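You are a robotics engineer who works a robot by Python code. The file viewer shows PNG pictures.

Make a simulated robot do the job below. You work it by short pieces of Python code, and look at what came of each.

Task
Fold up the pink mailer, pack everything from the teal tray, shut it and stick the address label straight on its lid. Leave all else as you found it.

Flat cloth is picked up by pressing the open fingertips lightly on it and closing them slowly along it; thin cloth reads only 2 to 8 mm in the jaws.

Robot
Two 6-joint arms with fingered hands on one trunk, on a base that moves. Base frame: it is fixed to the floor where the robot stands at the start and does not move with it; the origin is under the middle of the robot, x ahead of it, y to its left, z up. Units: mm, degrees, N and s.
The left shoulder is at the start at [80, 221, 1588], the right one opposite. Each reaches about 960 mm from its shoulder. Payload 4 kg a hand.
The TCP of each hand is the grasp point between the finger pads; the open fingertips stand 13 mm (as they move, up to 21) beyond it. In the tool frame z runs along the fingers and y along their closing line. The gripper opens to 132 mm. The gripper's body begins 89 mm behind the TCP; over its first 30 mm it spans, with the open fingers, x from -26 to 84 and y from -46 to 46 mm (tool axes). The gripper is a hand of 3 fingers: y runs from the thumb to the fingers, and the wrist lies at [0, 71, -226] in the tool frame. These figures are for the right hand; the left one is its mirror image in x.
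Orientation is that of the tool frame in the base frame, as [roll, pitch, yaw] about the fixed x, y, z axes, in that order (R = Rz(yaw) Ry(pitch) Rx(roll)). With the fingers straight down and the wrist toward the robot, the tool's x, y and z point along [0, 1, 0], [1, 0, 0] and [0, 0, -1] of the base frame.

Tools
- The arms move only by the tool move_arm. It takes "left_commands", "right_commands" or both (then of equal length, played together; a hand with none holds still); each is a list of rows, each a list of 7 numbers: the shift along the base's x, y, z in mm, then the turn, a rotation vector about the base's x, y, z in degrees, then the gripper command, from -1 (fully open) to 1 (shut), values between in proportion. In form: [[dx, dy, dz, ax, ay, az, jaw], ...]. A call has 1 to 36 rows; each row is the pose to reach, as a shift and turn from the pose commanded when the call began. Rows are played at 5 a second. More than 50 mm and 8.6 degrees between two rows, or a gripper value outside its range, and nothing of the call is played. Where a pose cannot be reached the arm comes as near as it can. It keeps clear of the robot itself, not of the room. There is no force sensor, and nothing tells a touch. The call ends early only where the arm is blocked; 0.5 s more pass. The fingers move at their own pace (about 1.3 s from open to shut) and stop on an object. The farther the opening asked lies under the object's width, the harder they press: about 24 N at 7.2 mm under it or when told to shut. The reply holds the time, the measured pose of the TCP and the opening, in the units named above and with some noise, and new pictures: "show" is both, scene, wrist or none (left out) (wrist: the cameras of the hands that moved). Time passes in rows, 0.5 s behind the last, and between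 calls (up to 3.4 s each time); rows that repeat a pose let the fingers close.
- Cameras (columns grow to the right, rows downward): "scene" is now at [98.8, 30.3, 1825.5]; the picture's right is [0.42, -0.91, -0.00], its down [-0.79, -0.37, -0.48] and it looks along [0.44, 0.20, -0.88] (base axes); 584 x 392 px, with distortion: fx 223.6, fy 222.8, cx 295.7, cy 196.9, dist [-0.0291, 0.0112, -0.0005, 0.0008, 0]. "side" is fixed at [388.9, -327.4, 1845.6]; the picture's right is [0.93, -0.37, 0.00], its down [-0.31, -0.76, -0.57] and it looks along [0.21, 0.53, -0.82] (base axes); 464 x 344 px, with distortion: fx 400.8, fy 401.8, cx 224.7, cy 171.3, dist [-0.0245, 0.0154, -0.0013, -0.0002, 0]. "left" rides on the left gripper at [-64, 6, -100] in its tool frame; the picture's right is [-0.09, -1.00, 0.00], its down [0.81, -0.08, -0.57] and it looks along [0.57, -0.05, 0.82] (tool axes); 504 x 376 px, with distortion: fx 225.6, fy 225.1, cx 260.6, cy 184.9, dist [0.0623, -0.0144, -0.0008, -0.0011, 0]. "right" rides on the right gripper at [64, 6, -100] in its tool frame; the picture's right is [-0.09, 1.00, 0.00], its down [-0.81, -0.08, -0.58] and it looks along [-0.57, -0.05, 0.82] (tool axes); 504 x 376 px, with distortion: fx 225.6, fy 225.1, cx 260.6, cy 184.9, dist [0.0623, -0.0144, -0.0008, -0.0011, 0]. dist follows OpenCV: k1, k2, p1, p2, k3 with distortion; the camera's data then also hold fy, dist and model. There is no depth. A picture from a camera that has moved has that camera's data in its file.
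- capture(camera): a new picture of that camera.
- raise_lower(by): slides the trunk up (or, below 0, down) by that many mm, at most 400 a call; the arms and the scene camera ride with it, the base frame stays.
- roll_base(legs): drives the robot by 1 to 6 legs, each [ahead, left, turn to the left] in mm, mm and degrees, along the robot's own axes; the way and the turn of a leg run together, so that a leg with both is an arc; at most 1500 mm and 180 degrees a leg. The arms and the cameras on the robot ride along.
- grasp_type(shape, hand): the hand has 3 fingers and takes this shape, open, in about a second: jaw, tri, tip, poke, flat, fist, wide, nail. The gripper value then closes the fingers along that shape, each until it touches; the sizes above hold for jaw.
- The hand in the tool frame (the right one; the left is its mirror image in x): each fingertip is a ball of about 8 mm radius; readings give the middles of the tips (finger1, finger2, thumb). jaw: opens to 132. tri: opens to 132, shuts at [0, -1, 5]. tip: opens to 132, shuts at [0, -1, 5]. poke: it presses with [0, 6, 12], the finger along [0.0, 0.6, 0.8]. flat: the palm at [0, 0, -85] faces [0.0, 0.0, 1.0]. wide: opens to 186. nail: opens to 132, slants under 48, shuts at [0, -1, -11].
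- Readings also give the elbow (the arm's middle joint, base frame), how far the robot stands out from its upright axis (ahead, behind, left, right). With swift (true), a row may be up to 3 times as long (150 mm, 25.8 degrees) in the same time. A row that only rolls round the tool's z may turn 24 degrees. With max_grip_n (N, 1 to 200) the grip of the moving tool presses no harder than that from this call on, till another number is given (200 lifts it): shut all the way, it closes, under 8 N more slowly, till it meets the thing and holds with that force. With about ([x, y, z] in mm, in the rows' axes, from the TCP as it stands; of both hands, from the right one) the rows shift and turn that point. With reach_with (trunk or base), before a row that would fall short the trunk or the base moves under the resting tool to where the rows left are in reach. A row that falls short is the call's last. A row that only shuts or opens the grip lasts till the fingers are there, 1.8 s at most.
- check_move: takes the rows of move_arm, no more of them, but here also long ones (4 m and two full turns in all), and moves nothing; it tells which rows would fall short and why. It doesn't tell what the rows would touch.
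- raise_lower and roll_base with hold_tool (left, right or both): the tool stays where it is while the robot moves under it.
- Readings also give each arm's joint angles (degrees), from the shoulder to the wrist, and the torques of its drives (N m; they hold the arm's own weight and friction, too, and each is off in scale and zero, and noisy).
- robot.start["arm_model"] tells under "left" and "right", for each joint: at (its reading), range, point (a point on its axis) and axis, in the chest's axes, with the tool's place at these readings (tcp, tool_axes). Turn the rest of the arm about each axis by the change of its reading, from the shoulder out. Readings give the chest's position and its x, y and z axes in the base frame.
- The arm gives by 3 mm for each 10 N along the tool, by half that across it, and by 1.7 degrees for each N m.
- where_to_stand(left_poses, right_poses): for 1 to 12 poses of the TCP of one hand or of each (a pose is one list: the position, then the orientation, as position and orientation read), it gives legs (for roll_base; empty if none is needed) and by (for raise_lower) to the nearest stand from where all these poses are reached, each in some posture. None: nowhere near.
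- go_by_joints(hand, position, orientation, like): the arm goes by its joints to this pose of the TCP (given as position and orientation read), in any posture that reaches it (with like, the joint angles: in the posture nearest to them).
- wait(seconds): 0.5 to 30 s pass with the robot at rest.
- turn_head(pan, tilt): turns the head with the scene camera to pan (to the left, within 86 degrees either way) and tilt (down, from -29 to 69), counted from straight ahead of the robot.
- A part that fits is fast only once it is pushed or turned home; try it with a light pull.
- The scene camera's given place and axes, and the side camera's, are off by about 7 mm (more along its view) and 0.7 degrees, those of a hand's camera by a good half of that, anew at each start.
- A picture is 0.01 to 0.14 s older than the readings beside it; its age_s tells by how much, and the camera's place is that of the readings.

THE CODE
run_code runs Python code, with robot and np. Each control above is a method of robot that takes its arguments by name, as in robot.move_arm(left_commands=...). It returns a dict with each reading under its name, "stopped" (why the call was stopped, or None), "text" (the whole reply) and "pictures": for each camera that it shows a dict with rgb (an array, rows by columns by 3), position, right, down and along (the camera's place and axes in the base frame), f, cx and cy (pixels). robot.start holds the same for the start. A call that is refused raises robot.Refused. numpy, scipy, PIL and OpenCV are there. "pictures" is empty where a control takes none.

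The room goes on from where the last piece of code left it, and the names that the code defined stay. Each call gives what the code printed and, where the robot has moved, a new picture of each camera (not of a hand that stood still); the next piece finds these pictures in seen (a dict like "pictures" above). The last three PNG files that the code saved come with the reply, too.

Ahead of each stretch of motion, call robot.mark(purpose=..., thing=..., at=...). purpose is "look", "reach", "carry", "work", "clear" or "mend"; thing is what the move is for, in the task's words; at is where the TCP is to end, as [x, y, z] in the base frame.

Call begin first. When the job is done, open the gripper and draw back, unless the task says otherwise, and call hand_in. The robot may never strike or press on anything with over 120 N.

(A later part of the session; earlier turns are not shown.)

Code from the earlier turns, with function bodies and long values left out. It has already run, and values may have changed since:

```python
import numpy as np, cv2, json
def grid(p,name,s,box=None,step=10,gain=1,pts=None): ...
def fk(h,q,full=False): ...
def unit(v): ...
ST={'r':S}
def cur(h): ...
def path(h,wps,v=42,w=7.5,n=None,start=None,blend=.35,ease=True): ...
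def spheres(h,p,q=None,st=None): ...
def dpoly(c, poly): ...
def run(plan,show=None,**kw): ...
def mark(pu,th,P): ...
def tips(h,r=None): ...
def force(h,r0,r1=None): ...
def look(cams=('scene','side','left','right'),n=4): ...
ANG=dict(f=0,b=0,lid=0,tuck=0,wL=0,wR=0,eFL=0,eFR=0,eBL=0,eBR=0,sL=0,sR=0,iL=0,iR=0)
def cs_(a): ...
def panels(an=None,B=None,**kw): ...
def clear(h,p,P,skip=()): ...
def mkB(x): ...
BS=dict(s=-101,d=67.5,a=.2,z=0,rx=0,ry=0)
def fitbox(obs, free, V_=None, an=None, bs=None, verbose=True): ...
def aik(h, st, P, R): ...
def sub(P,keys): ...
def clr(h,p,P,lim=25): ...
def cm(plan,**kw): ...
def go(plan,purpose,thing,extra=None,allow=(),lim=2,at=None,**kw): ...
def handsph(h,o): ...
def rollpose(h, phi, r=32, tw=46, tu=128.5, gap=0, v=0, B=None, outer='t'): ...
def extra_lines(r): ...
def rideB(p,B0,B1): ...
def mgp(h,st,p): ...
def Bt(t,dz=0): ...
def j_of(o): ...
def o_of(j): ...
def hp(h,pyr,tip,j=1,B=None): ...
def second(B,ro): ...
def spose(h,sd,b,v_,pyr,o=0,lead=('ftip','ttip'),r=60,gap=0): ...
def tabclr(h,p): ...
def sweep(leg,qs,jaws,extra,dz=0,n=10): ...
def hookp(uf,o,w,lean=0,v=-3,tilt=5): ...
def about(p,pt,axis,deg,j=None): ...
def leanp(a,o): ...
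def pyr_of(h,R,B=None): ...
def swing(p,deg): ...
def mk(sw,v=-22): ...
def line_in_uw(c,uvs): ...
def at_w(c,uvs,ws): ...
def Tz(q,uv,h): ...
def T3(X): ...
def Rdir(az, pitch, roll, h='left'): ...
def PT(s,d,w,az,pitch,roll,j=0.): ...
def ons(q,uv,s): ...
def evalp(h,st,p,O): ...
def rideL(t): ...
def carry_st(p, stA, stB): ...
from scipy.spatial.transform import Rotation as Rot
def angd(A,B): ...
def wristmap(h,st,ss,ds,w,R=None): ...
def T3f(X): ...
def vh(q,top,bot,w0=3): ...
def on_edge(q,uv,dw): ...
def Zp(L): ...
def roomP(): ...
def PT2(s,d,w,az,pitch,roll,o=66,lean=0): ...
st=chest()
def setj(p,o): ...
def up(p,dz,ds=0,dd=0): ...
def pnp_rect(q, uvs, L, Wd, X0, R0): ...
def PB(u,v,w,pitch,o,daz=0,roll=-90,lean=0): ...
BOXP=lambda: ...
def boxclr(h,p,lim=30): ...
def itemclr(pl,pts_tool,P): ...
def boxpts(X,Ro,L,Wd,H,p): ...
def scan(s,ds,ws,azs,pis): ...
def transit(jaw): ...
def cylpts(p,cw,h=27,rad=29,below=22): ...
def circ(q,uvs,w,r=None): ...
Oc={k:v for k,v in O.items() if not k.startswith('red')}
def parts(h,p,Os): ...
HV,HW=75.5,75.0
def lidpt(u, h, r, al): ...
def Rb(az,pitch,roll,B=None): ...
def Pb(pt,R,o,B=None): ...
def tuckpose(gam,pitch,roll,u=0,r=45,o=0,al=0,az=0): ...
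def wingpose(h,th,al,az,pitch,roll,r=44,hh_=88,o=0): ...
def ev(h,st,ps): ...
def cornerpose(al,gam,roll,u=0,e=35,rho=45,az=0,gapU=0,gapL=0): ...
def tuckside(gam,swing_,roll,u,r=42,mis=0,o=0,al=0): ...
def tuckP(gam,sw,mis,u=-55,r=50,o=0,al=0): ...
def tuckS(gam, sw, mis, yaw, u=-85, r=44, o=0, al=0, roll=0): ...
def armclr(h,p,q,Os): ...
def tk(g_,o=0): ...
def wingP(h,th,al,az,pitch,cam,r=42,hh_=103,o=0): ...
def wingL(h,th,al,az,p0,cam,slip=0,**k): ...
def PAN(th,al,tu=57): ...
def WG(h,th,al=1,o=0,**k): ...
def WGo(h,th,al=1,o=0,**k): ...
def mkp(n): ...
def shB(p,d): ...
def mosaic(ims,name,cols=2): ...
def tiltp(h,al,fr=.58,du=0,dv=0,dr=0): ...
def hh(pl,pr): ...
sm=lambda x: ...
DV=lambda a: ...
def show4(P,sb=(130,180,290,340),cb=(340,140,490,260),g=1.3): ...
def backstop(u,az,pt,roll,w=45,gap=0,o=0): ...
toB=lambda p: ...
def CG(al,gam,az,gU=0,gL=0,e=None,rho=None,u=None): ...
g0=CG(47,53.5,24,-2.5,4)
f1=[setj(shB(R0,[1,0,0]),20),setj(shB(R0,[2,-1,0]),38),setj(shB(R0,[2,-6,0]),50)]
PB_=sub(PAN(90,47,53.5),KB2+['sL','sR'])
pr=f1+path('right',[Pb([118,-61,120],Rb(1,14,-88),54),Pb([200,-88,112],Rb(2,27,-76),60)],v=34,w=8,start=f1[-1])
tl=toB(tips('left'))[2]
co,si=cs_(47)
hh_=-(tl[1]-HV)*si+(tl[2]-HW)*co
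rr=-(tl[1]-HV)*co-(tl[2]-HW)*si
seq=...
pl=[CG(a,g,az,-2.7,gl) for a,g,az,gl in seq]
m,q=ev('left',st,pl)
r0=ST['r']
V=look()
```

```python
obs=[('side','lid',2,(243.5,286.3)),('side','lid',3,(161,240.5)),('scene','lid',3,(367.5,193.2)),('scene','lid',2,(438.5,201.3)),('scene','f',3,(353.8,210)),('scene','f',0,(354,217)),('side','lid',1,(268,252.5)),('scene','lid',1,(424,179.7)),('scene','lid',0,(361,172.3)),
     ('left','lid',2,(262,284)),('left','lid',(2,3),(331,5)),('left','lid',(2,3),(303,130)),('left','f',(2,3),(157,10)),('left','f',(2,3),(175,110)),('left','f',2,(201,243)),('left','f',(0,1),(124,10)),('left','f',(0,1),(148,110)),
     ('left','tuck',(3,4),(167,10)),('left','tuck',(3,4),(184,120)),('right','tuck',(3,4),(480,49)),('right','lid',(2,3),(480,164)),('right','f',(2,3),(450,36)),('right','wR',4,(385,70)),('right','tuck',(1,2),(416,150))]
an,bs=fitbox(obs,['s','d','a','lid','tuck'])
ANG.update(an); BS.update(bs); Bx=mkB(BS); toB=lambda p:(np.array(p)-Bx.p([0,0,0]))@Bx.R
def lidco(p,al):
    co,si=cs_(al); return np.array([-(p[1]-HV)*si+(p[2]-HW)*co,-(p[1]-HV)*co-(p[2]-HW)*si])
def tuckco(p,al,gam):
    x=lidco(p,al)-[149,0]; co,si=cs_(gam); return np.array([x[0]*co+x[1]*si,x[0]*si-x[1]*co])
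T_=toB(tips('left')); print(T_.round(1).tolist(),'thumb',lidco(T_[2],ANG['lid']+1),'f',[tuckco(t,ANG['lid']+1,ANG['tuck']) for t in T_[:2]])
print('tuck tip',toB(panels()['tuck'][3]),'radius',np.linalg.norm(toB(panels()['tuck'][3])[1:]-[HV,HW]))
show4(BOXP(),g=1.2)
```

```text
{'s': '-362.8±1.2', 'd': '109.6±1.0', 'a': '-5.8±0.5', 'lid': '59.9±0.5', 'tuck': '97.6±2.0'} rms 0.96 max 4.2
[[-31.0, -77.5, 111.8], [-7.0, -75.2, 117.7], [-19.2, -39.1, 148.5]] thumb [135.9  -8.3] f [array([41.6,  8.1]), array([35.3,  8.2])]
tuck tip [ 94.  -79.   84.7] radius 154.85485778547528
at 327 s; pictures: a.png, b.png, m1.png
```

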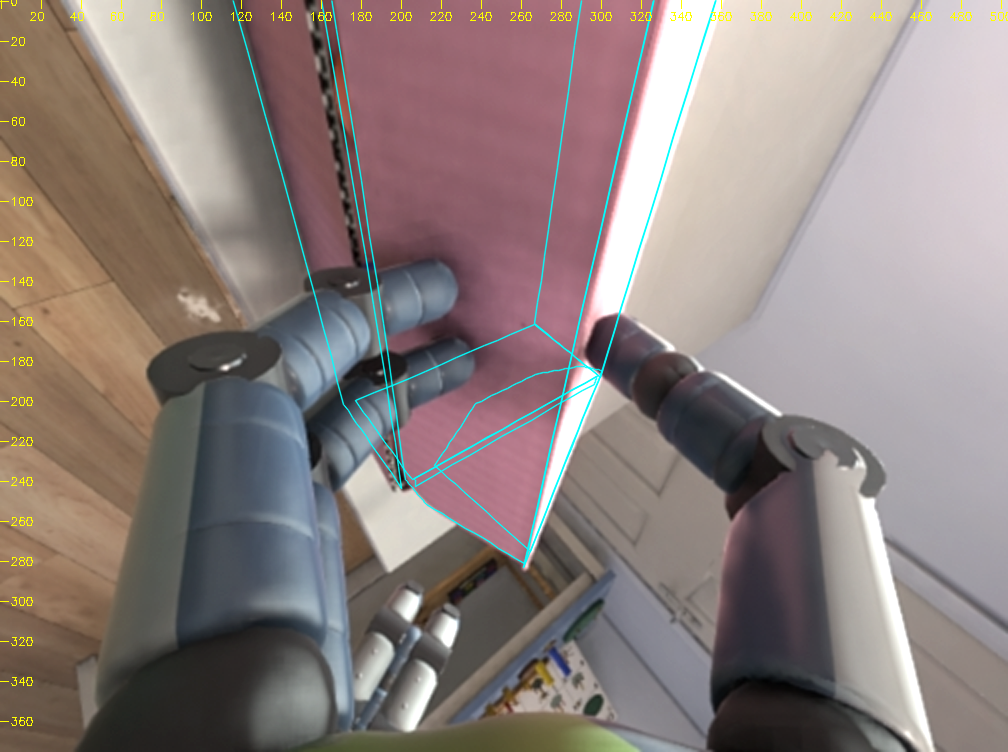

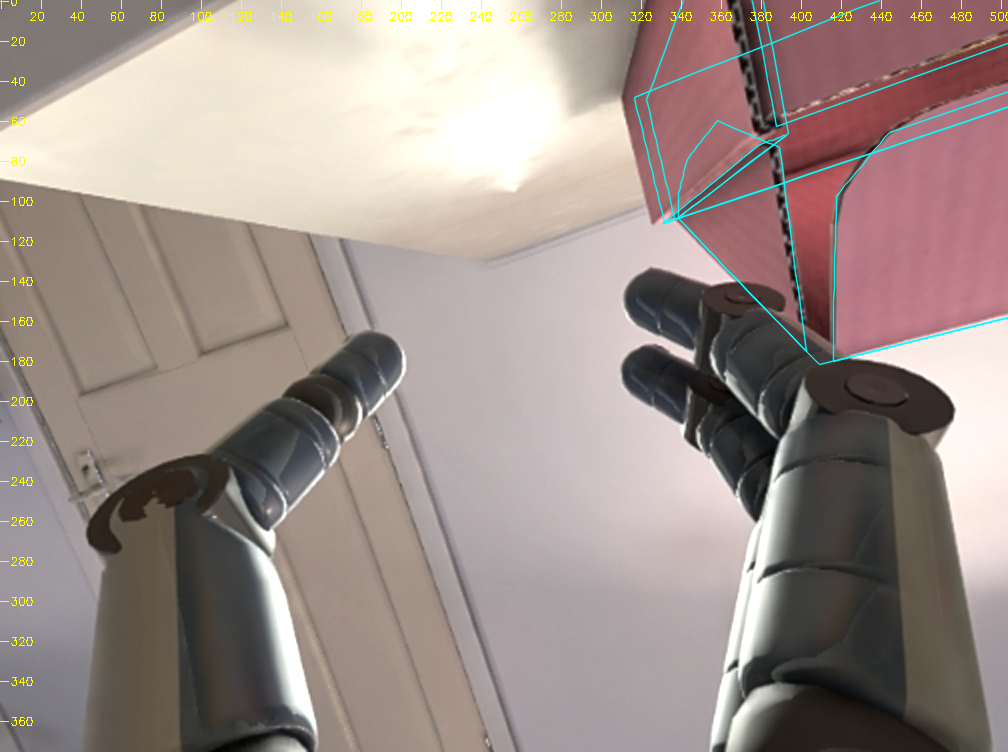

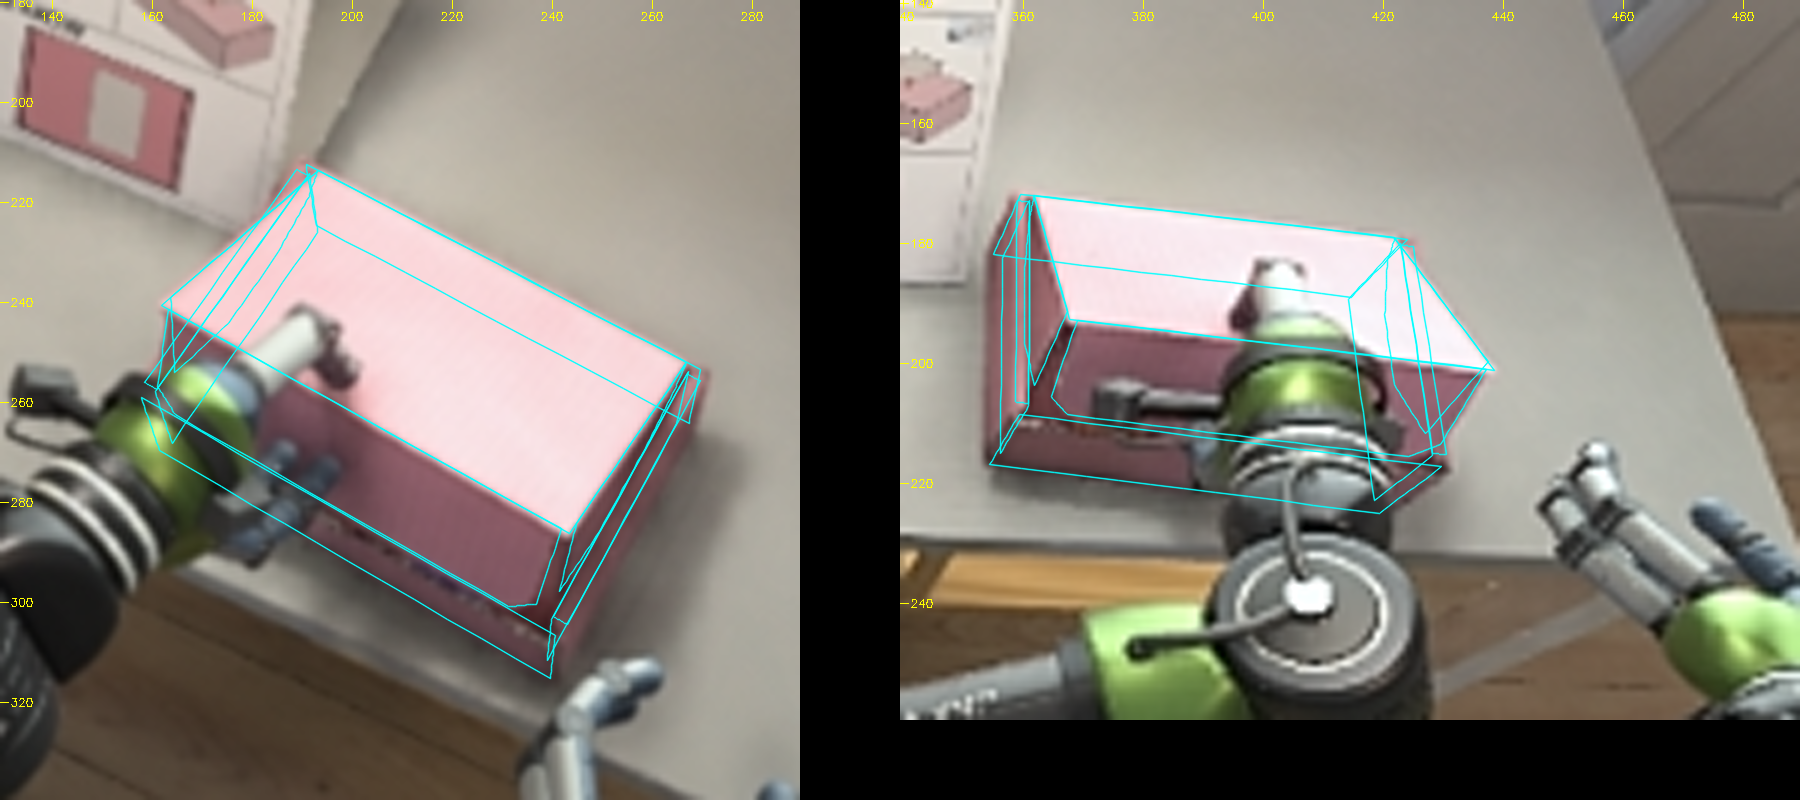

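```python
Lc=cur('left'); Rc_=cur('right')
Ps=[sub(PAN(90,al,gam),['lid','tuck','tR','wR','b','sR']) for al,gam in [(61,98)]]
res=[]
for u in [70,90]:
  for az in [0,20,40,60,80,100,115]:
    for pt in [30,45,60,75,90,100]:
      for roll in [15,0,-25,-45,-70,-90,-115]:
        p=backstop(u,az,pt,roll,w=50)
        cc=clear('right',p,Ps[0]); cm_=min(v for k,v in cc.items() if k!='b')
        if cm_<0 or cc['b']<-1.5: continue
        m,c,nm=evalp('right',st,p,Oc)
        if m<12 or c<8: continue
        ang=np.degrees(Rot.from_matrix(p[1]@Rc_[1].T).magnitude())
        res.append((round(ang),m,u,az,pt,roll,round(cm_),round(cc['b']),hh(Lc,p)[0],ev('right',st,[p])[1][0].tolist()))
for r_ in sorted(res)[:40]: print(r_)
```

```text
(61, 15, 70, 80, 75, 0, 2, 1, -83, [-5, 41, 61, -26, -100, -96])
(61, 16, 90, 80, 75, 0, 4, 1, -74, [-3, 42, 59, -25, -98, -97])
(63, 14, 70, 80, 90, 0, 4, 1, -102, [-11, 41, 59, -41, -100, -93])
(63, 16, 70, 80, 60, 0, 1, 1, -57, [1, 42, 58, -10, -98, -99])
(63, 16, 90, 80, 90, 0, 4, 1, -96, [-9, 42, 58, -41, -99, -94])
(63, 17, 70, 40, 90, -45, 2, 1, -105, [-11, 40, 61, -41, -98, -97])
(63, 17, 70, 60, 90, -25, 2, 1, -105, [-11, 40, 61, -41, -98, -97])
(63, 17, 70, 100, 90, 15, 2, 1, -105, [-11, 40, 61, -41, -98, -97])
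(63, 17, 90, 80, 60, 0, 2, 1, -47, [3, 43, 56, -10, -97, -100])
(63, 18, 70, 100, 100, 15, 2, 1, -111, [-14, 38, 62, -50, -97, -93])
(63, 18, 90, 40, 90, -45, 2, 1, -99, [-9, 41, 60, -40, -96, -98])
(63, 18, 90, 60, 90, -25, 2, 1, -99, [-9, 41, 60, -40, -96, -98])
(63, 18, 90, 100, 90, 15, 2, 1, -99, [-9, 41, 60, -40, -96, -98])
(63, 19, 90, 100, 100, 15, 2, 1, -110, [-12, 38, 61, -50, -95, -95])
(64, 19, 70, 0, 90, -90, 0, 0, -106, [-11, 39, 62, -40, -95, -101])
(64, 19, 70, 20, 90, -70, 0, 0, -106, [-11, 39, 62, -40, -95, -101])
(64, 21, 90, 0, 90, -90, 0, 0, -100, [-9, 39, 62, -40, -94, -103])
(64, 21, 90, 20, 90, -70, 0, 0, -100, [-9, 39, 62, -40, -94, -103])
(66, 14, 70, 80, 100, 0, 6, 1, -104, [-14, 42, 54, -51, -100, -90])
(66, 16, 70, 100, 75, 15, 4, 1, -74, [-5, 44, 54, -26, -98, -101])
(66, 16, 90, 80, 100, 0, 6, 1, -102, [-12, 42, 54, -51, -99, -91])
(66, 18, 90, 100, 75, 15, 4, 1, -64, [-4, 45, 53, -26, -97, -102])
(67, 19, 70, 80, 45, 0, 1, 1, -29, [6, 44, 50, 5, -95, -102])
(67, 21, 90, 80, 45, 0, 2, 1, -16, [8, 46, 47, 5, -94, -104])
(70, 16, 70, 60, 100, -25, 4, 1, -95, [-14, 44, 51, -50, -98, -95])
(70, 18, 90, 60, 100, -25, 4, 1, -93, [-12, 44, 51, -50, -97, -96])
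(72, 16, 70, 40, 100, -45, 5, 1, -79, [-13, 46, 47, -48, -99, -96])
(72, 17, 90, 40, 100, -45, 5, 1, -76, [-11, 47, 46, -48, -97, -97])
(72, 18, 70, 100, 60, 15, 4, 1, -28, [0, 51, 41, -12, -97, -104])
(72, 20, 90, 100, 60, 15, 4, 1, -13, [1, 53, 38, -13, -94, -106])
(73, 13, 90, 0, 100, -70, 1, 1, -15, [-9, 56, 28, -41, -102, -83])
(74, 18, 70, 0, 100, -90, 5, 1, -68, [-11, 48, 45, -41, -97, -102])
(74, 18, 70, 20, 100, -70, 4, 1, -75, [-12, 47, 46, -45, -97, -101])
(74, 19, 90, 0, 100, -90, 5, 1, -63, [-9, 49, 44, -41, -95, -103])
(74, 19, 90, 20, 100, -70, 4, 1, -71, [-10, 48, 46, -45, -95, -102])
(74, 23, 90, 80, 30, 0, 1, 0, 30, [12, 54, 26, 19, -86, -111])
(74, 25, 70, 80, 30, 0, 1, 0, 7, [11, 49, 34, 19, -89, -108])
(77, 22, 70, 100, 45, 0, 1, 0, 22, [5, 57, 25, 4, -84, -121])
(77, 25, 70, 115, 60, 15, 2, 1, -11, [-1, 55, 34, -13, -90, -117])
(77, 26, 90, 115, 60, 15, 2, 1, 7, [0, 57, 29, -13, -87, -118])
at 327 s; pictures: none, as the robot has not moved
```

```python
for u,az,pt,roll in [(85,88,28,0),(85,92,32,5),(80,90,35,5),(80,86,25,0),(75,90,30,5)]:
    p=backstop(u,az,pt,roll,w=48); print((u,az,pt,roll),evalp('right',st,p,Oc),clr('right',p,Ps[0],20),hh(Lc,p)[:4],ev('right',st,[p])[1].tolist())
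bk=backstop(80,88,30,4,w=48)
wps=[Pb([212,10,105],Rb(42,30,-38),30),Pb([160,112,66],Rb(78,29,-4),4),shB(bk,[8,10,2])+(.3,),bk]
pr=path('right',wps,v=38,w=8)
pr=pr+[shB(bk,[0,-d,0]) for d in (3,6,8)]
m,q=ev('right',st,pr)
for i,p in enumerate(pr): print(i,toB(p[0]).round(0),round(o_of(p[2])),m[i],q[i].tolist(),clr('right',p,Ps[0],14),evalp('right',st,p,Oc)[1:],hh(Lc,p)[0])
print(cm({'right':pr}).split('\n')[0])
```

```text
(85, 88, 28, 0) (-99, 0, '') {'lid': 1, 'tR': 20, 'wR': 16, 'b': 1, 'sR': 10} (59, 'wrist', np.float64(62.0), 'arm') [[11, 60, 12, 20, -83, -120]]
(85, 92, 32, 5) (-99, 0, '') {'lid': 3, 'wR': 19, 'b': 1, 'sR': 10} (59, 'wrist', np.float64(62.0), 'arm') [[10, 61, 12, 14, -85, -117]]
(80, 90, 35, 5) (-99, 0, '') {'lid': 2, 'b': 1, 'sR': 7} (57, 'wrist', np.float64(62.0), 'arm') [[9, 62, 12, 12, -83, -114]]
(80, 86, 25, 0) (-99, 0, '') {'lid': 1, 'wR': 17, 'b': 0, 'sR': 8} (57, 'wrist', np.float64(62.0), 'arm') [[12, 60, 12, 23, -83, -119]]
(75, 90, 30, 5) (-99, 0, '') {'lid': 2, 'b': 1, 'sR': 7} (56, 'wrist', np.float64(62.0), 'arm') [[10, 61, 12, 16, -85, -116]]
0 [202. -89. 114.] 57 25 [27, -9, 122, 3, -55, -100] {} (340, 'card/ftip') 61
1 [205. -68. 112.] 51 29 [28, -2, 117, 8, -64, -103] {} (338, 'card/ftip') 64
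2 [208. -47. 111.] 45 35 [28, 4, 112, 13, -71, -105] {} (337, 'card/ftip') 68
3 [210. -26. 109.] 39 37 [28, 11, 104, 17, -77, -106] {} (337, 'card/ftip') 70
4 [211.  -4. 107.] 33 32 [28, 17, 96, 20, -82, -107] {} (334, 'card/ftip') 64
5 [207.  19. 102.] 27 28 [26, 24, 86, 21, -86, -108] {} (328, 'card/ftip') 48
6 [198.  42.  94.] 21 26 [24, 31, 74, 22, -89, -110] {} (318, 'card/ftip') 34
7 [187.  65.  86.] 16 25 [22, 38, 60, 21, -89, -111] {} (306, 'card/ftip') 28
8 [175.  88.  77.] 10 28 [19, 49, 39, 21, -86, -114] {} (294, 'card/ftip') 43
9 [155. 107.  67.] 4 -99 [17, 62, 12, 20, -80, -118] {} (0, '') 82
10 [120. 109.  59.] 2 -99 [13, 62, 12, 18, -83, -117] {'lid': 13, 'wR': 13, 'b': 12, 'sR': 13} (0, '') 71
11 [ 93. 106.  53.] 0 -99 [11, 61, 12, 17, -84, -116] {'lid': 10, 'b': 10} (0, '') 61
12 [84. 98. 50.] 0 -99 [10, 61, 12, 17, -84, -115] {'lid': 2, 'b': 1, 'sR': 6} (0, '') 57
13 [84. 95. 50.] 0 -99 [11, 61, 12, 17, -84, -116] {'lid': -1, 'b': -2, 'sR': 3} (0, '') 57
14 [84. 92. 50.] 0 -99 [11, 61, 12, 17, -84, -116] {'lid': -3, 'b': -5, 'sR': 0} (0, '') 57
15 [84. 90. 50.] 0 -99 [11, 61, 12, 17, -84, -116] {'lid': -5, 'b': -7, 'sR': -2} (0, '') 57
right hand would fall short: row 10, 11, 12, 13, 14, 15, 16 (row 10: the arm is stretched; short by 10.0 mm and 3.0 degrees; the last pose is in reach with the trunk moved by -50.0 mm; with reach_with the robot looks for a place from which the rows are in reach)
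at 327 s; pictures: scene, side
```

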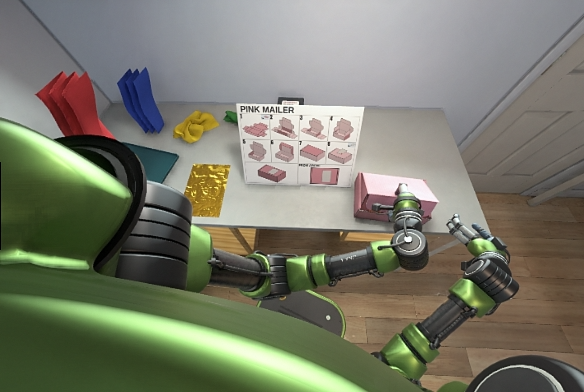

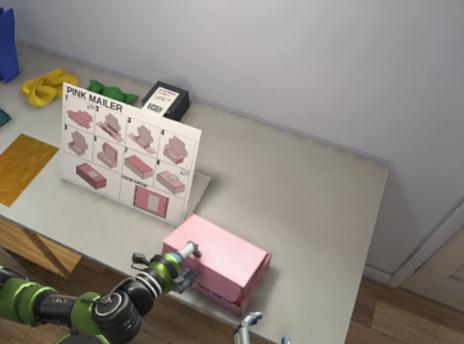

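```python
def thumbstop(u,az,pt,roll,o,w=50,gap=0):
    R=Rb(az,pt,roll); t=np.array([0,-8.5-o/2,4.]); return (Bx.p([u,78.5+8+gap,w])-R@t,R,j_of(o))
res=[]
for u in [75,90]:
 for o in [60,100,125]:
  for az in [50,65,80]:
    for pt in [10,25,40]:
      for roll in [0,-15,-30,-45]:
        p=thumbstop(u,az,pt,roll,o)
        c_,r_,nm=handsph('right',o); c_=c_@p[1].T+p[0]; keep=np.array([n!='ttip' for n in nm]); keep[[i for i,n in enumerate(nm) if n=='tlink'][-1]]=False
        cm_=min((dpoly(c_[keep],np.array(poly))-r_[keep]).min() for poly in Ps[0].values())
        if cm_<3: continue
        m,c,n_=evalp('right',st,p,Oc)
        if m<18 or c<8: continue
        ang=np.degrees(Rot.from_matrix(p[1]@Rc_[1].T).magnitude())
        res.append((hh(Lc,p)[0],round(ang),m,u,o,az,pt,roll,round(cm_),c,ev('right',st,[p])[1][0].tolist()))
for r_ in sorted(res,reverse=True)[:30]: print(r_)
```

```text
at 327 s; pictures: none, as the robot has not moved
```

```python
res=[]
for u in [85,100]:
 for o in [60,125]:
  for az in [50,65,80,92]:
    for pt in [10,25,40]:
      for roll in [0,-15,-30,-45]:
        p=thumbstop(u,az,pt,roll,o,w=55)
        c_,r_,nm=handsph('right',o); c_=c_@p[1].T+p[0]; keep=np.array([n!='ttip' for n in nm]); keep[[i for i,n in enumerate(nm) if n=='tlink'][-1]]=False
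        ds={k:(dpoly(c_[keep],np.array(poly))-r_[keep]) for k,poly in Ps[0].items()}; k=min(ds,key=lambda k:ds[k].min()); cm_=ds[k].min()
        if cm_<-1: continue
        m,c,n_=evalp('right',st,p,Oc)
        if m<10: continue
        ang=np.degrees(Rot.from_matrix(p[1]@Rc_[1].T).magnitude())
        res.append((hh(Lc,p)[0],round(ang),m,u,o,az,pt,roll,round(cm_),k,np.array(nm)[keep][ds[k].argmin()],c,n_,ev('right',st,[p])[1][0].tolist()))
for r_ in sorted(res,reverse=True)[:30]: print(r_)
```

```text
(41, 86, 23, 100, 125, 92, 10, -30, -1, 'sR', np.str_('tlink'), 231, 'card/ttip', [18, 50, 32, 46, -91, -146])
(40, 80, 26, 100, 60, 80, 10, -15, 0, 'sR', np.str_('tlink'), 222, 'card/ftip', [18, 50, 28, 41, -87, -128])
(39, 83, 17, 100, 125, 92, 25, 0, 2, 'sR', np.str_('tlink'), 183, 'card/ftip', [11, 57, 29, 22, -98, -118])
(28, 80, 25, 100, 60, 92, 25, -15, 3, 'b', np.str_('tlink'), 205, 'card/ftip', [13, 52, 33, 27, -90, -132])
(23, 76, 30, 100, 60, 80, 10, -30, 2, 'sR', np.str_('tlink'), 222, 'card/ftip', [19, 42, 41, 47, -85, -137])
(21, 83, 14, 85, 125, 92, 25, 0, 2, 'b', np.str_('tlink'), 169, 'card/ftip', [10, 54, 35, 22, -100, -116])
(14, 76, 29, 85, 60, 80, 10, -30, -1, 'sR', np.str_('tlink'), 208, 'card/ftip', [18, 40, 45, 47, -85, -134])
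(13, 80, 23, 85, 60, 92, 25, -15, 3, 'b', np.str_('tlink'), 190, 'card/ftip', [12, 49, 38, 27, -92, -130])
(13, 79, 27, 100, 60, 92, 25, -30, 4, 'lid', np.str_('ftip'), 210, 'card/ftip', [15, 46, 43, 34, -88, -143])
(6, 80, 16, 100, 125, 92, 25, -15, 0, 'sR', np.str_('tlink'), 195, 'card/ftip', [13, 46, 48, 27, -98, -127])
(3, 79, 26, 85, 60, 92, 25, -30, 4, 'lid', np.str_('ftip'), 196, 'card/ftip', [14, 44, 47, 34, -89, -141])
(1, 72, 22, 100, 60, 80, 25, -15, 0, 'sR', np.str_('tlink'), 203, 'card/ftip', [14, 42, 52, 27, -93, -118])
(0, 69, 27, 100, 60, 80, 25, -30, 2, 'sR', np.str_('tlink'), 204, 'card/ftip', [15, 37, 59, 33, -87, -130])
(-4, 80, 15, 85, 125, 92, 25, -15, 0, 'b', np.str_('tlink'), 181, 'card/ftip', [11, 45, 52, 28, -99, -125])
(-5, 75, 17, 100, 60, 92, 40, 0, 2, 'sR', np.str_('tlink'), 185, 'card/ftip', [8, 49, 44, 9, -98, -115])
(-5, 69, 27, 85, 60, 80, 25, -30, -1, 'sR', np.str_('tlink'), 189, 'card/ftip', [14, 35, 62, 33, -88, -128])
(-16, 75, 15, 85, 60, 92, 40, 0, 2, 'sR', np.str_('tlink'), 170, 'card/ftip', [6, 48, 47, 9, -99, -113])
(-19, 73, 20, 100, 60, 92, 40, -15, 3, 'b', np.str_('tlink'), 187, 'card/ftip', [9, 43, 55, 14, -94, -126])
(-19, 64, 25, 100, 60, 80, 40, -30, 0, 'lid', np.str_('ftip'), 187, 'card/ftip', [11, 34, 70, 18, -89, -126])
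(-20, 75, 11, 100, 125, 92, 40, 0, 2, 'b', np.str_('tlink'), 150, 'card/ftip', [6, 47, 53, 9, -104, -112])
(-23, 74, 19, 100, 125, 92, 40, -30, -1, 'sR', np.str_('tlink'), 181, 'card/ftip', [10, 35, 72, 21, -95, -136])
(-23, 64, 25, 85, 60, 80, 40, -30, 0, 'sR', np.str_('tlink'), 172, 'card/ftip', [9, 33, 72, 18, -90, -125])
(-25, 65, 19, 100, 60, 80, 40, -15, 0, 'sR', np.str_('tlink'), 185, 'card/ftip', [9, 38, 64, 13, -95, -114])
(-27, 74, 19, 85, 125, 92, 40, -30, -1, 'b', np.str_('tlink'), 168, 'card/ftip', [9, 34, 74, 20, -96, -134])
(-27, 73, 19, 85, 60, 92, 40, -15, 3, 'b', np.str_('tlink'), 172, 'card/ftip', [8, 42, 58, 14, -95, -125])
(-29, 75, 10, 85, 125, 92, 40, 0, 2, 'b', np.str_('tlink'), 136, 'card/ftip', [5, 46, 55, 9, -104, -111])
(-29, 69, 10, 100, 125, 80, 40, 0, 0, 'b', np.str_('tlink'), 151, 'card/ftip', [6, 43, 60, 10, -105, -100])
(-30, 73, 14, 100, 125, 92, 40, -15, 1, 'b', np.str_('tlink'), 162, 'card/ftip', [8, 40, 64, 14, -100, -123])
(-37, 73, 14, 85, 125, 92, 40, -15, 1, 'b', np.str_('tlink'), 149, 'card/ftip', [6, 39, 66, 14, -101, -122])
at 327 s; pictures: none, as the robot has not moved
```

```python
def partclr(p,o=60):
    c_,r_,nm=handsph('right',o); c_=c_@p[1].T+p[0]; nm=np.array(nm); out={}
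    for n in ['ttip','tlink','ftip','flink','palm','cam']:
        out[n]=round(min((dpoly(c_[nm==n],np.array(poly))-r_[nm==n]).min() for poly in Ps[0].values()))
    return out
for u,az,pt,roll,w in [(95,88,15,-22,55),(95,88,15,-28,58),(92,90,18,-25,58),(95,85,12,-25,60),(95,90,12,-30,60)]:
    p=thumbstop(u,az,pt,roll,60,w); print((u,az,pt,roll),evalp('right',st,p,Oc),partclr(p),hh(Lc,p)[0],ev('right',st,[p])[1].tolist(),ev('right',st,[shB(p,[40,12,4])])[1].tolist())
bk=thumbstop(95,88,15,-28,60,58)
wps=[Pb([208,5,104],Rb(46,22,-50),60),shB(thumbstop(95,82,15,-30,60,58),[62,12,6]),shB(bk,[4,8,0])+(.3,),bk]
pr=path('right',wps,v=38,w=8)
pr=pr+[shB(bk,[0,-d,0]) for d in (3,6,8)]
m,q=ev('right',st,pr)
for i,p in enumerate(pr): print(i,toB(p[0]).round(0),m[i],q[i].tolist(),partclr(p),evalp('right',st,p,Oc)[1:],hh(Lc,p)[0])
print(cm({'right':pr}).split('\n')[0])
```

```text
(95, 88, 15, -22) (24, 214, 'card/ftip') {'ttip': 2, 'tlink': 2, 'ftip': 17, 'flink': 19, 'palm': 58, 'cam': 60} 40 [[16, 52, 27, 39, -86, -138]] [[19, 60, 12, 39, -83, -144]]
(95, 88, 15, -28) (28, 215, 'card/ftip') {'ttip': 2, 'tlink': 3, 'ftip': 13, 'flink': 15, 'palm': 59, 'cam': 61} 30 [[17, 48, 34, 42, -86, -141]] [[19, 60, 12, 42, -80, -150]]
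(92, 90, 18, -25) (27, 209, 'card/ftip') {'ttip': 2, 'tlink': 3, 'ftip': 15, 'flink': 17, 'palm': 56, 'cam': 61} 26 [[16, 49, 35, 38, -88, -139]] [[18, 61, 12, 38, -81, -148]]
(95, 85, 12, -25) (28, 218, 'card/ftip') {'ttip': 3, 'tlink': 2, 'ftip': 19, 'flink': 21, 'palm': 59, 'cam': 58} 31 [[17, 48, 33, 43, -87, -137]] [[20, 59, 12, 43, -81, -145]]
(95, 90, 12, -30) (-99, 0, '') {'ttip': 2, 'tlink': 3, 'ftip': 12, 'flink': 14, 'palm': 60, 'cam': 65} 61 [[17, 56, 17, 45, -82, -151]] [[20, 59, 12, 45, -83, -153]]
0 [202. -90. 113.] 25 [28, -9, 122, 5, -53, -102] {'ttip': 113, 'tlink': 116, 'ftip': 48, 'flink': 50, 'palm': 131, 'cam': 142} (339, 'card/ftip') 65
1 [204. -71. 112.] 30 [30, -4, 117, 14, -59, -109] {'ttip': 112, 'tlink': 115, 'ftip': 49, 'flink': 50, 'palm': 126, 'cam': 134} (336, 'card/ftip') 72
2 [206. -52. 110.] 36 [31, 2, 111, 21, -64, -114] {'ttip': 111, 'tlink': 115, 'ftip': 49, 'flink': 50, 'palm': 123, 'cam': 128} (333, 'card/ftip') 79
3 [208. -33. 109.] 43 [32, 8, 103, 28, -69, -118] {'ttip': 110, 'tlink': 114, 'ftip': 52, 'flink': 52, 'palm': 124, 'cam': 126} (331, 'card/ftip') 83
4 [208. -14. 107.] 42 [31, 14, 95, 33, -73, -121] {'ttip': 106, 'tlink': 111, 'ftip': 54, 'flink': 55, 'palm': 127, 'cam': 125} (329, 'card/ftip') 78
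5 [204.   4. 105.] 38 [31, 20, 86, 36, -76, -125] {'ttip': 99, 'tlink': 103, 'ftip': 53, 'flink': 55, 'palm': 130, 'cam': 125} (324, 'card/ftip') 66
6 [195.  21. 104.] 35 [29, 26, 77, 39, -79, -128] {'ttip': 86, 'tlink': 91, 'ftip': 48, 'flink': 50, 'palm': 131, 'cam': 125} (315, 'card/ftip') 54
7 [183.  38. 102.] 32 [27, 32, 67, 40, -82, -131] {'ttip': 70, 'tlink': 75, 'ftip': 40, 'flink': 43, 'palm': 130, 'cam': 123} (303, 'card/ftip') 45
8 [170.  55. 100.] 31 [25, 39, 54, 42, -84, -135] {'ttip': 53, 'tlink': 59, 'ftip': 33, 'flink': 37, 'palm': 127, 'cam': 120} (291, 'card/ftip') 42
9 [154.  70.  98.] 31 [22, 48, 36, 43, -83, -141] {'ttip': 36, 'tlink': 41, 'ftip': 28, 'flink': 32, 'palm': 121, 'cam': 114} (276, 'card/ftip') 53
10 [125.  79.  95.] -99 [19, 59, 12, 43, -78, -149] {'ttip': 14, 'tlink': 17, 'ftip': 20, 'flink': 22, 'palm': 94, 'cam': 92} (0, '') 80
11 [98. 76. 92.] 22 [17, 53, 25, 42, -83, -144] {'ttip': 10, 'tlink': 11, 'ftip': 17, 'flink': 19, 'palm': 67, 'cam': 69} (222, 'card/ftip') 47
12 [89. 69. 92.] 28 [17, 48, 34, 42, -86, -141] {'ttip': 2, 'tlink': 3, 'ftip': 13, 'flink': 15, 'palm': 59, 'cam': 61} (215, 'card/ftip') 30
13 [89. 66. 92.] 27 [17, 47, 35, 42, -87, -141] {'ttip': -1, 'tlink': 0, 'ftip': 11, 'flink': 13, 'palm': 59, 'cam': 61} (216, 'card/ftip') 27
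14 [89. 63. 92.] 27 [17, 46, 37, 42, -88, -141] {'ttip': -4, 'tlink': -3, 'ftip': 10, 'flink': 12, 'palm': 59, 'cam': 61} (216, 'card/ftip') 25
15 [89. 61. 92.] 26 [17, 46, 38, 42, -88, -140] {'ttip': -6, 'tlink': -5, 'ftip': 9, 'flink': 11, 'palm': 59, 'cam': 61} (217, 'card/ftip') 24
every row is in reach
at 327 s; pictures: scene, side
```

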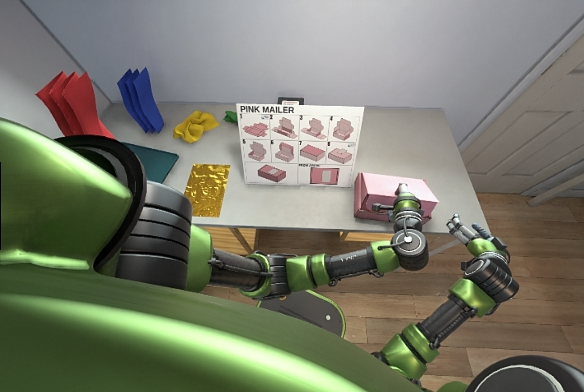

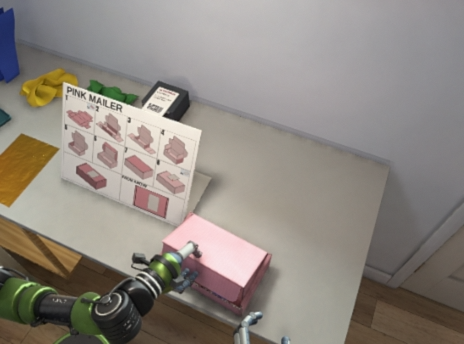

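```python
for u,az,pt,roll,w,o in [(55,90,15,-22,58,60),(40,92,15,-15,58,60),(30,95,12,-10,58,60),(30,95,5,-10,60,60),(40,95,10,0,55,40),(20,98,5,0,60,30)]:
    p=thumbstop(u,az,pt,roll,o,w); print('T',(u,az,pt,roll),evalp('right',st,p,Oc),partclr(p,o),hh(Lc,p)[:4],ev('right',st,[p])[1].tolist())
for pt in [20,30,40]:
  for roll in [-90,90]:
    p=Pb([100,0,35],Rb(90,pt,roll),132); print('W',pt,roll,evalp('right',st,p,Oc),hh(Lc,p)[:4],ev('right',st,[p])[1].tolist())
```

```text
T (55, 90, 15, -22) (24, 176, 'card/ftip') {'ttip': 2, 'tlink': 2, 'ftip': 20, 'flink': 22, 'palm': 23, 'cam': 28} (6, 'wrist', np.float64(62.0), 'arm') [[13, 46, 39, 39, -90, -133]]
T (40, 92, 15, -15) (23, 160, 'card/ftip') {'ttip': 2, 'tlink': 3, 'ftip': 27, 'flink': 29, 'palm': 13, 'cam': 16} (8, 'wrist', np.float64(62.0), 'arm') [[11, 49, 33, 36, -92, -129]]
T (30, 95, 12, -10) (-99, 0, '') {'ttip': 2, 'tlink': 3, 'ftip': 33, 'flink': 35, 'palm': 7, 'cam': 11} (48, 'wrist', np.float64(62.0), 'arm') [[10, 59, 12, 36, -88, -133]]
T (30, 95, 5, -10) (-99, 0, '') {'ttip': 2, 'tlink': 3, 'ftip': 36, 'flink': 38, 'palm': 4, 'cam': 16} (46, 'wrist', np.float64(62.0), 'arm') [[11, 58, 12, 41, -91, -134]]
T (40, 95, 10, 0) (-99, 0, '') {'ttip': 2, 'tlink': 2, 'ftip': 23, 'flink': 26, 'palm': 10, 'cam': 21} (47, 'wrist', np.float64(62.0), 'arm') [[10, 59, 12, 33, -94, -126]]
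T (20, 98, 5, 0) (-99, 0, '') {'ttip': 2, 'tlink': 3, 'ftip': 19, 'flink': 23, 'palm': 1, 'cam': 9} (38, 'wrist', np.float64(62.0), 'arm') [[9, 58, 12, 36, -97, -128]]
W 20 -90 (19, 231, 'card/ttip') (38, 'wrist', np.float64(62.0), 'arm') [[24, 37, 38, 76, -85, 152]]
W 20 90 (-99, 0, '') (50, 'wrist', np.float64(62.0), 'arm') [[17, 54, 12, 22, -138, -56]]
W 30 -90 (15, 231, 'card/ttip') (31, 'wrist', np.float64(62.0), 'arm') [[23, 31, 54, 68, -84, 157]]
W 30 90 (-99, 0, '') (53, 'wrist', np.float64(62.0), 'arm') [[16, 56, 12, 18, -133, -52]]
W 40 -90 (12, 231, 'card/ttip') (27, 'wrist', np.float64(62.0), 'arm') [[21, 27, 66, 60, -83, 159]]
W 40 90 (-99, 0, '') (55, 'wrist', np.float64(62.0), 'arm') [[14, 58, 12, 14, -129, -47]]
at 327 s; pictures: none, as the robot has not moved
```

```python
bk=thumbstop(42,92,15,-16,60,58,gap=-2)
wps=[Pb([206,0,104],Rb(40,22,-52),60),thumbstop(150,66,16,-36,60,64,gap=6),thumbstop(100,80,16,-27,60,60,gap=12),thumbstop(50,90,15,-18,60,58,gap=7)+(.3,),bk]
pr=path('right',wps,v=38,w=8)
m,q=ev('right',st,pr)
for i,p in enumerate(pr): print(i,toB(p[0]).round(0),m[i],q[i].tolist(),partclr(p),hh(Lc,p)[0])
print(cm({'right':pr}).split('\n')[0])
for al,gam,az in [(61,98,8),(61.5,110,10),(69,110,10)]:
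    p=CG(al,gam,az,-2.5,-1.5,e=18,rho=40); print(al,gam,round(o_of(p[2])),ev('left',st,[p])[0],hh(p,bk)[:4],clr('left',p,sub(PAN(90,al,gam),['f','tL','wL']),25))
```

```text
0 [202. -89. 113.] 25 [28, -9, 121, 5, -53, -102] {'ttip': 113, 'tlink': 116, 'ftip': 48, 'flink': 49, 'palm': 131, 'cam': 141} 65
1 [203. -68. 111.] 30 [30, -4, 116, 14, -59, -108] {'ttip': 112, 'tlink': 115, 'ftip': 49, 'flink': 49, 'palm': 124, 'cam': 131} 72
2 [205. -47. 110.] 37 [31, 2, 110, 22, -64, -113] {'ttip': 110, 'tlink': 114, 'ftip': 48, 'flink': 48, 'palm': 120, 'cam': 124} 79
3 [206. -26. 108.] 44 [31, 8, 102, 28, -68, -117] {'ttip': 108, 'tlink': 112, 'ftip': 51, 'flink': 51, 'palm': 120, 'cam': 119} 83
4 [201.  -4. 106.] 43 [30, 14, 94, 33, -72, -119] {'ttip': 99, 'tlink': 104, 'ftip': 48, 'flink': 49, 'palm': 119, 'cam': 114} 76
5 [188.  18. 103.] 40 [29, 20, 85, 37, -75, -122] {'ttip': 82, 'tlink': 87, 'ftip': 38, 'flink': 40, 'palm': 114, 'cam': 105} 61
6 [167.  41. 100.] 37 [26, 25, 76, 39, -78, -123] {'ttip': 57, 'tlink': 62, 'ftip': 22, 'flink': 24, 'palm': 106, 'cam': 94} 45
7 [146.  62.  97.] 35 [23, 31, 66, 41, -79, -126] {'ttip': 32, 'tlink': 37, 'ftip': 14, 'flink': 16, 'palm': 96, 'cam': 83} 31
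8 [123.  76.  95.] 33 [20, 37, 56, 42, -82, -128] {'ttip': 14, 'tlink': 17, 'ftip': 18, 'flink': 19, 'palm': 84, 'cam': 71} 21
9 [98. 81. 94.] 30 [18, 41, 48, 41, -85, -130] {'ttip': 14, 'tlink': 12, 'ftip': 22, 'flink': 23, 'palm': 68, 'cam': 57} 15
10 [69. 82. 94.] 27 [15, 46, 40, 39, -88, -131] {'ttip': 12, 'tlink': 10, 'ftip': 25, 'flink': 27, 'palm': 41, 'cam': 40} 12
11 [46. 81. 94.] 25 [12, 49, 34, 37, -90, -131] {'ttip': 9, 'tlink': 6, 'ftip': 27, 'flink': 29, 'palm': 22, 'cam': 25} 11
12 [37. 74. 95.] 23 [11, 48, 35, 36, -92, -130] {'ttip': 0, 'tlink': 1, 'ftip': 25, 'flink': 27, 'palm': 14, 'cam': 18} 6
every row is in reach
61 98 35 [40] (6, 'wrist', np.float64(62.0), 'arm') {}
61.5 110 32 [46] (28, 'wrist', np.float64(62.0), 'arm') {'f': 24}
69 110 32 [46] (56, 'wrist', np.float64(62.0), 'arm') {'f': 4}
at 327 s; pictures: scene, side
```

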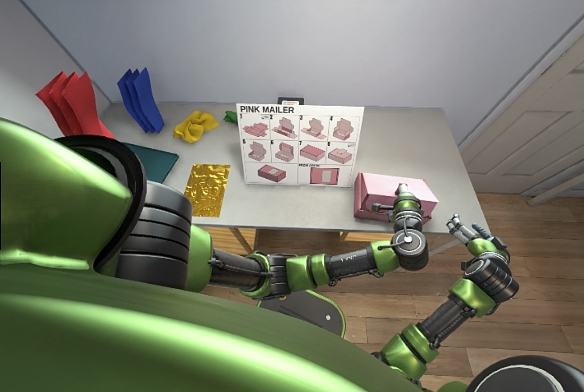

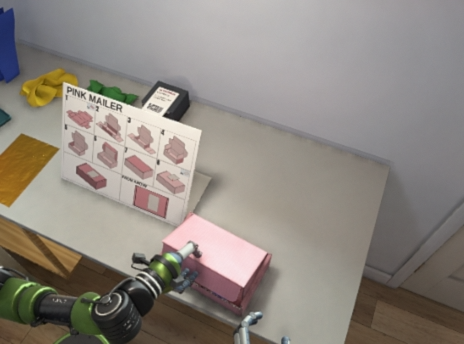

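```python
print(hh(Lc,bk))
ql=aik('left',st,Lc[0][None],Lc[1][None])[0][0]; qr=aik('right',st,bk[0][None],bk[1][None])[0][0]
pL,_,ptsL,axL=fk('left',ql,True); pR,_,ptsR,axR=fk('right',qr,True)
W_=lambda x: toB(x@st[1].T+st[0])
print('L pts',W_(ptsL).round(0).tolist()); print('L wrist axis',(axL[4]@st[1].T@Bx.R).round(2))
print('R pts',W_(ptsR).round(0).tolist()); print('R elbow axis',(axR[2]@st[1].T@Bx.R).round(2))
cl,rl,nl=spheres('left',Lc,ql,st); cr,rr,nr=spheres('right',bk,qr,st)
i=nl.index('wrist'); print([(toB(c).round(0).tolist(),r_,round(np.linalg.norm(c-cl[i])-r_-62)) for c,r_,n in zip(cr,rr,nr) if n=='arm'])
grid(V['scene'],'g1.png',4,(300,160,560,392),20,1.2)
```

```text
(6, 'wrist', np.float64(62.0), 'arm', np.float64(70.0), array([ -49., -256.,  263.]), array([  83., -237.,  296.]))
L pts [[-481.0, -385.0, 621.0], [-481.0, -385.0, 517.0], [-364.0, -349.0, 160.0], [-254.0, -316.0, 169.0], [-49.0, -255.0, 262.0], [-42.0, -187.0, 250.0]]
L wrist axis [ 0.5 -0.2 -0.9]
R pts [[-57.0, -508.0, 620.0], [-57.0, -507.0, 517.0], [83.0, -237.0, 296.0], [132.0, -144.0, 245.0], [238.0, 61.0, 218.0], [197.0, 72.0, 163.0]]
R elbow axis [ 0.9 -0.5 -0. ]
[([83.0, -237.0, 296.0], np.float64(70.0), 6), ([107.0, -192.0, 284.0], np.float64(55.0), 53), ([130.0, -147.0, 272.0], np.float64(55.0), 93), ([153.0, -103.0, 261.0], np.float64(55.0), 137), ([176.0, -58.0, 249.0], np.float64(55.0), 184), ([199.0, -13.0, 238.0], np.float64(55.0), 232), ([223.0, 31.0, 226.0], np.float64(55.0), 280), ([-15.0, -426.0, 450.0], np.float64(60.0), 133), ([13.0, -372.0, 406.0], np.float64(60.0), 72), ([41.0, -318.0, 362.0], np.float64(60.0), 26), ([69.0, -264.0, 318.0], np.float64(60.0), 9)]
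at 327 s; pictures: g1.png
```

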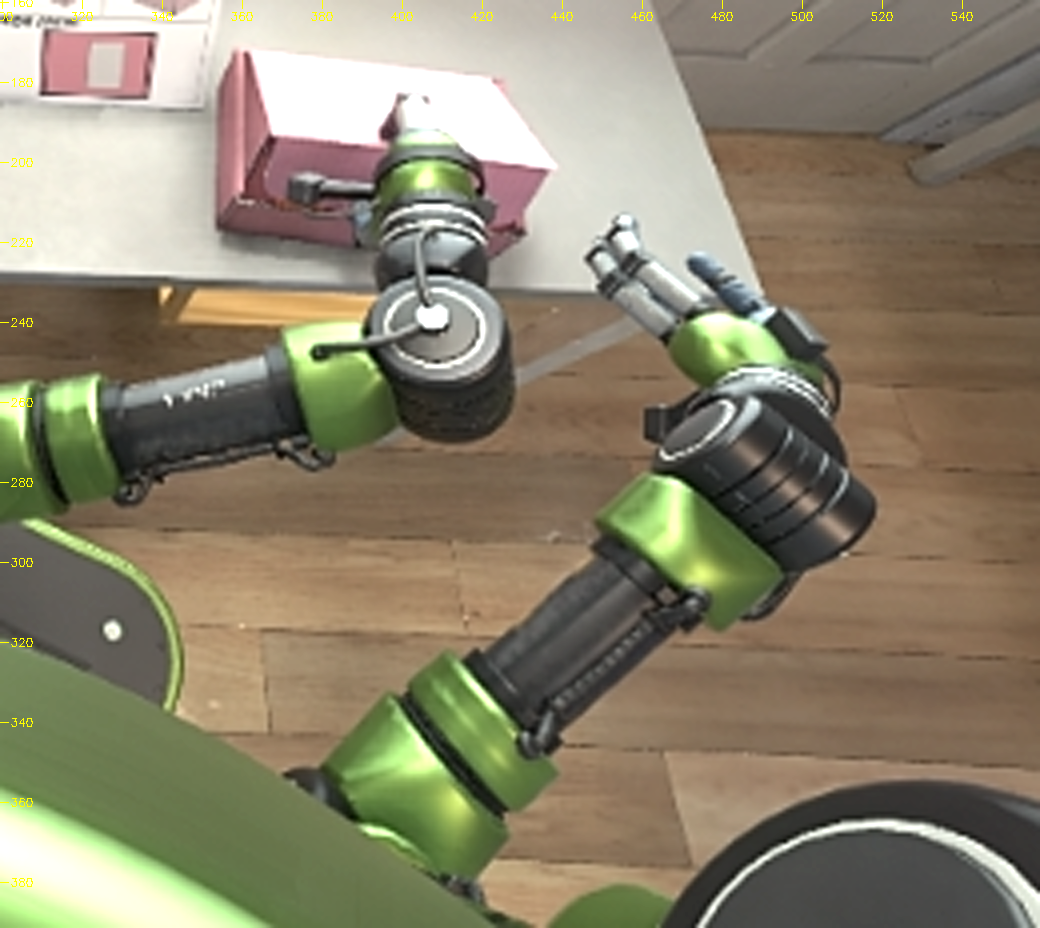

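```python
Tl=tips('left'); ax=unit(Tl[0]-Tl[2]); print(toB(Tl).round(0), (Bx.R.T@ax).round(2))
n=len(pr); pl=[about(Lc,Tl[2],ax,8*sm((i+1)/8)) for i in range(n)]
print([hh(a,b)[0] for a,b in zip(pl,pr)],ev('left',st,[pl[-1]]),toB(pl[-1][0]+pl[-1][1]@np.array([0,71,-226.])).round(0))
plan={'right':pr,'left':pl}
assert min(hh(a,b)[0] for a,b in zip(pl,pr))>20 and 'every row is in reach' in cm(plan)
r0=ST['r']; mark('reach','pink mailer back wall',pr[-1][0]); r=run(plan)
for h in ['left','right']: print(h,'tips',toB(tips(h)).round(1).tolist())
V=look(); show4(BOXP(),g=1.2)
```

```text
[[-31. -77. 112.]
 [ -7. -75. 118.]
 [-19. -39. 148.]] [-0.2 -0.7 -0.7]
[66, 77, 87, 96, 88, 81, 72, 61, 53, 48, 43, 41, 36] ([41], array([[ -55,    9,  106,  -66,  -67, -111]])) [ -81. -248.  265.]
right T [-319.7  181.1  914.2] err [ 0.8  1.9 -0.4] rot 0.4 open 61.2 q [  11.   46.   39.   36.  -93. -129.]
left T [-388.8   49.   955.6] err [-3.8 -1.9 -1.2] rot 0.5 open 35.5 q [ -56.    9.  107.  -66.  -68. -111.]
left tips [[-30.6, -79.6, 112.1], [-7.9, -81.6, 119.4], [-18.0, -40.0, 148.8]]
right tips [[22.5, 52.8, 124.5], [19.9, 75.8, 130.0], [40.8, 86.1, 57.5]]
at 330 s; pictures: scene, right, left, side, a.png, b.png, m1.png
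```

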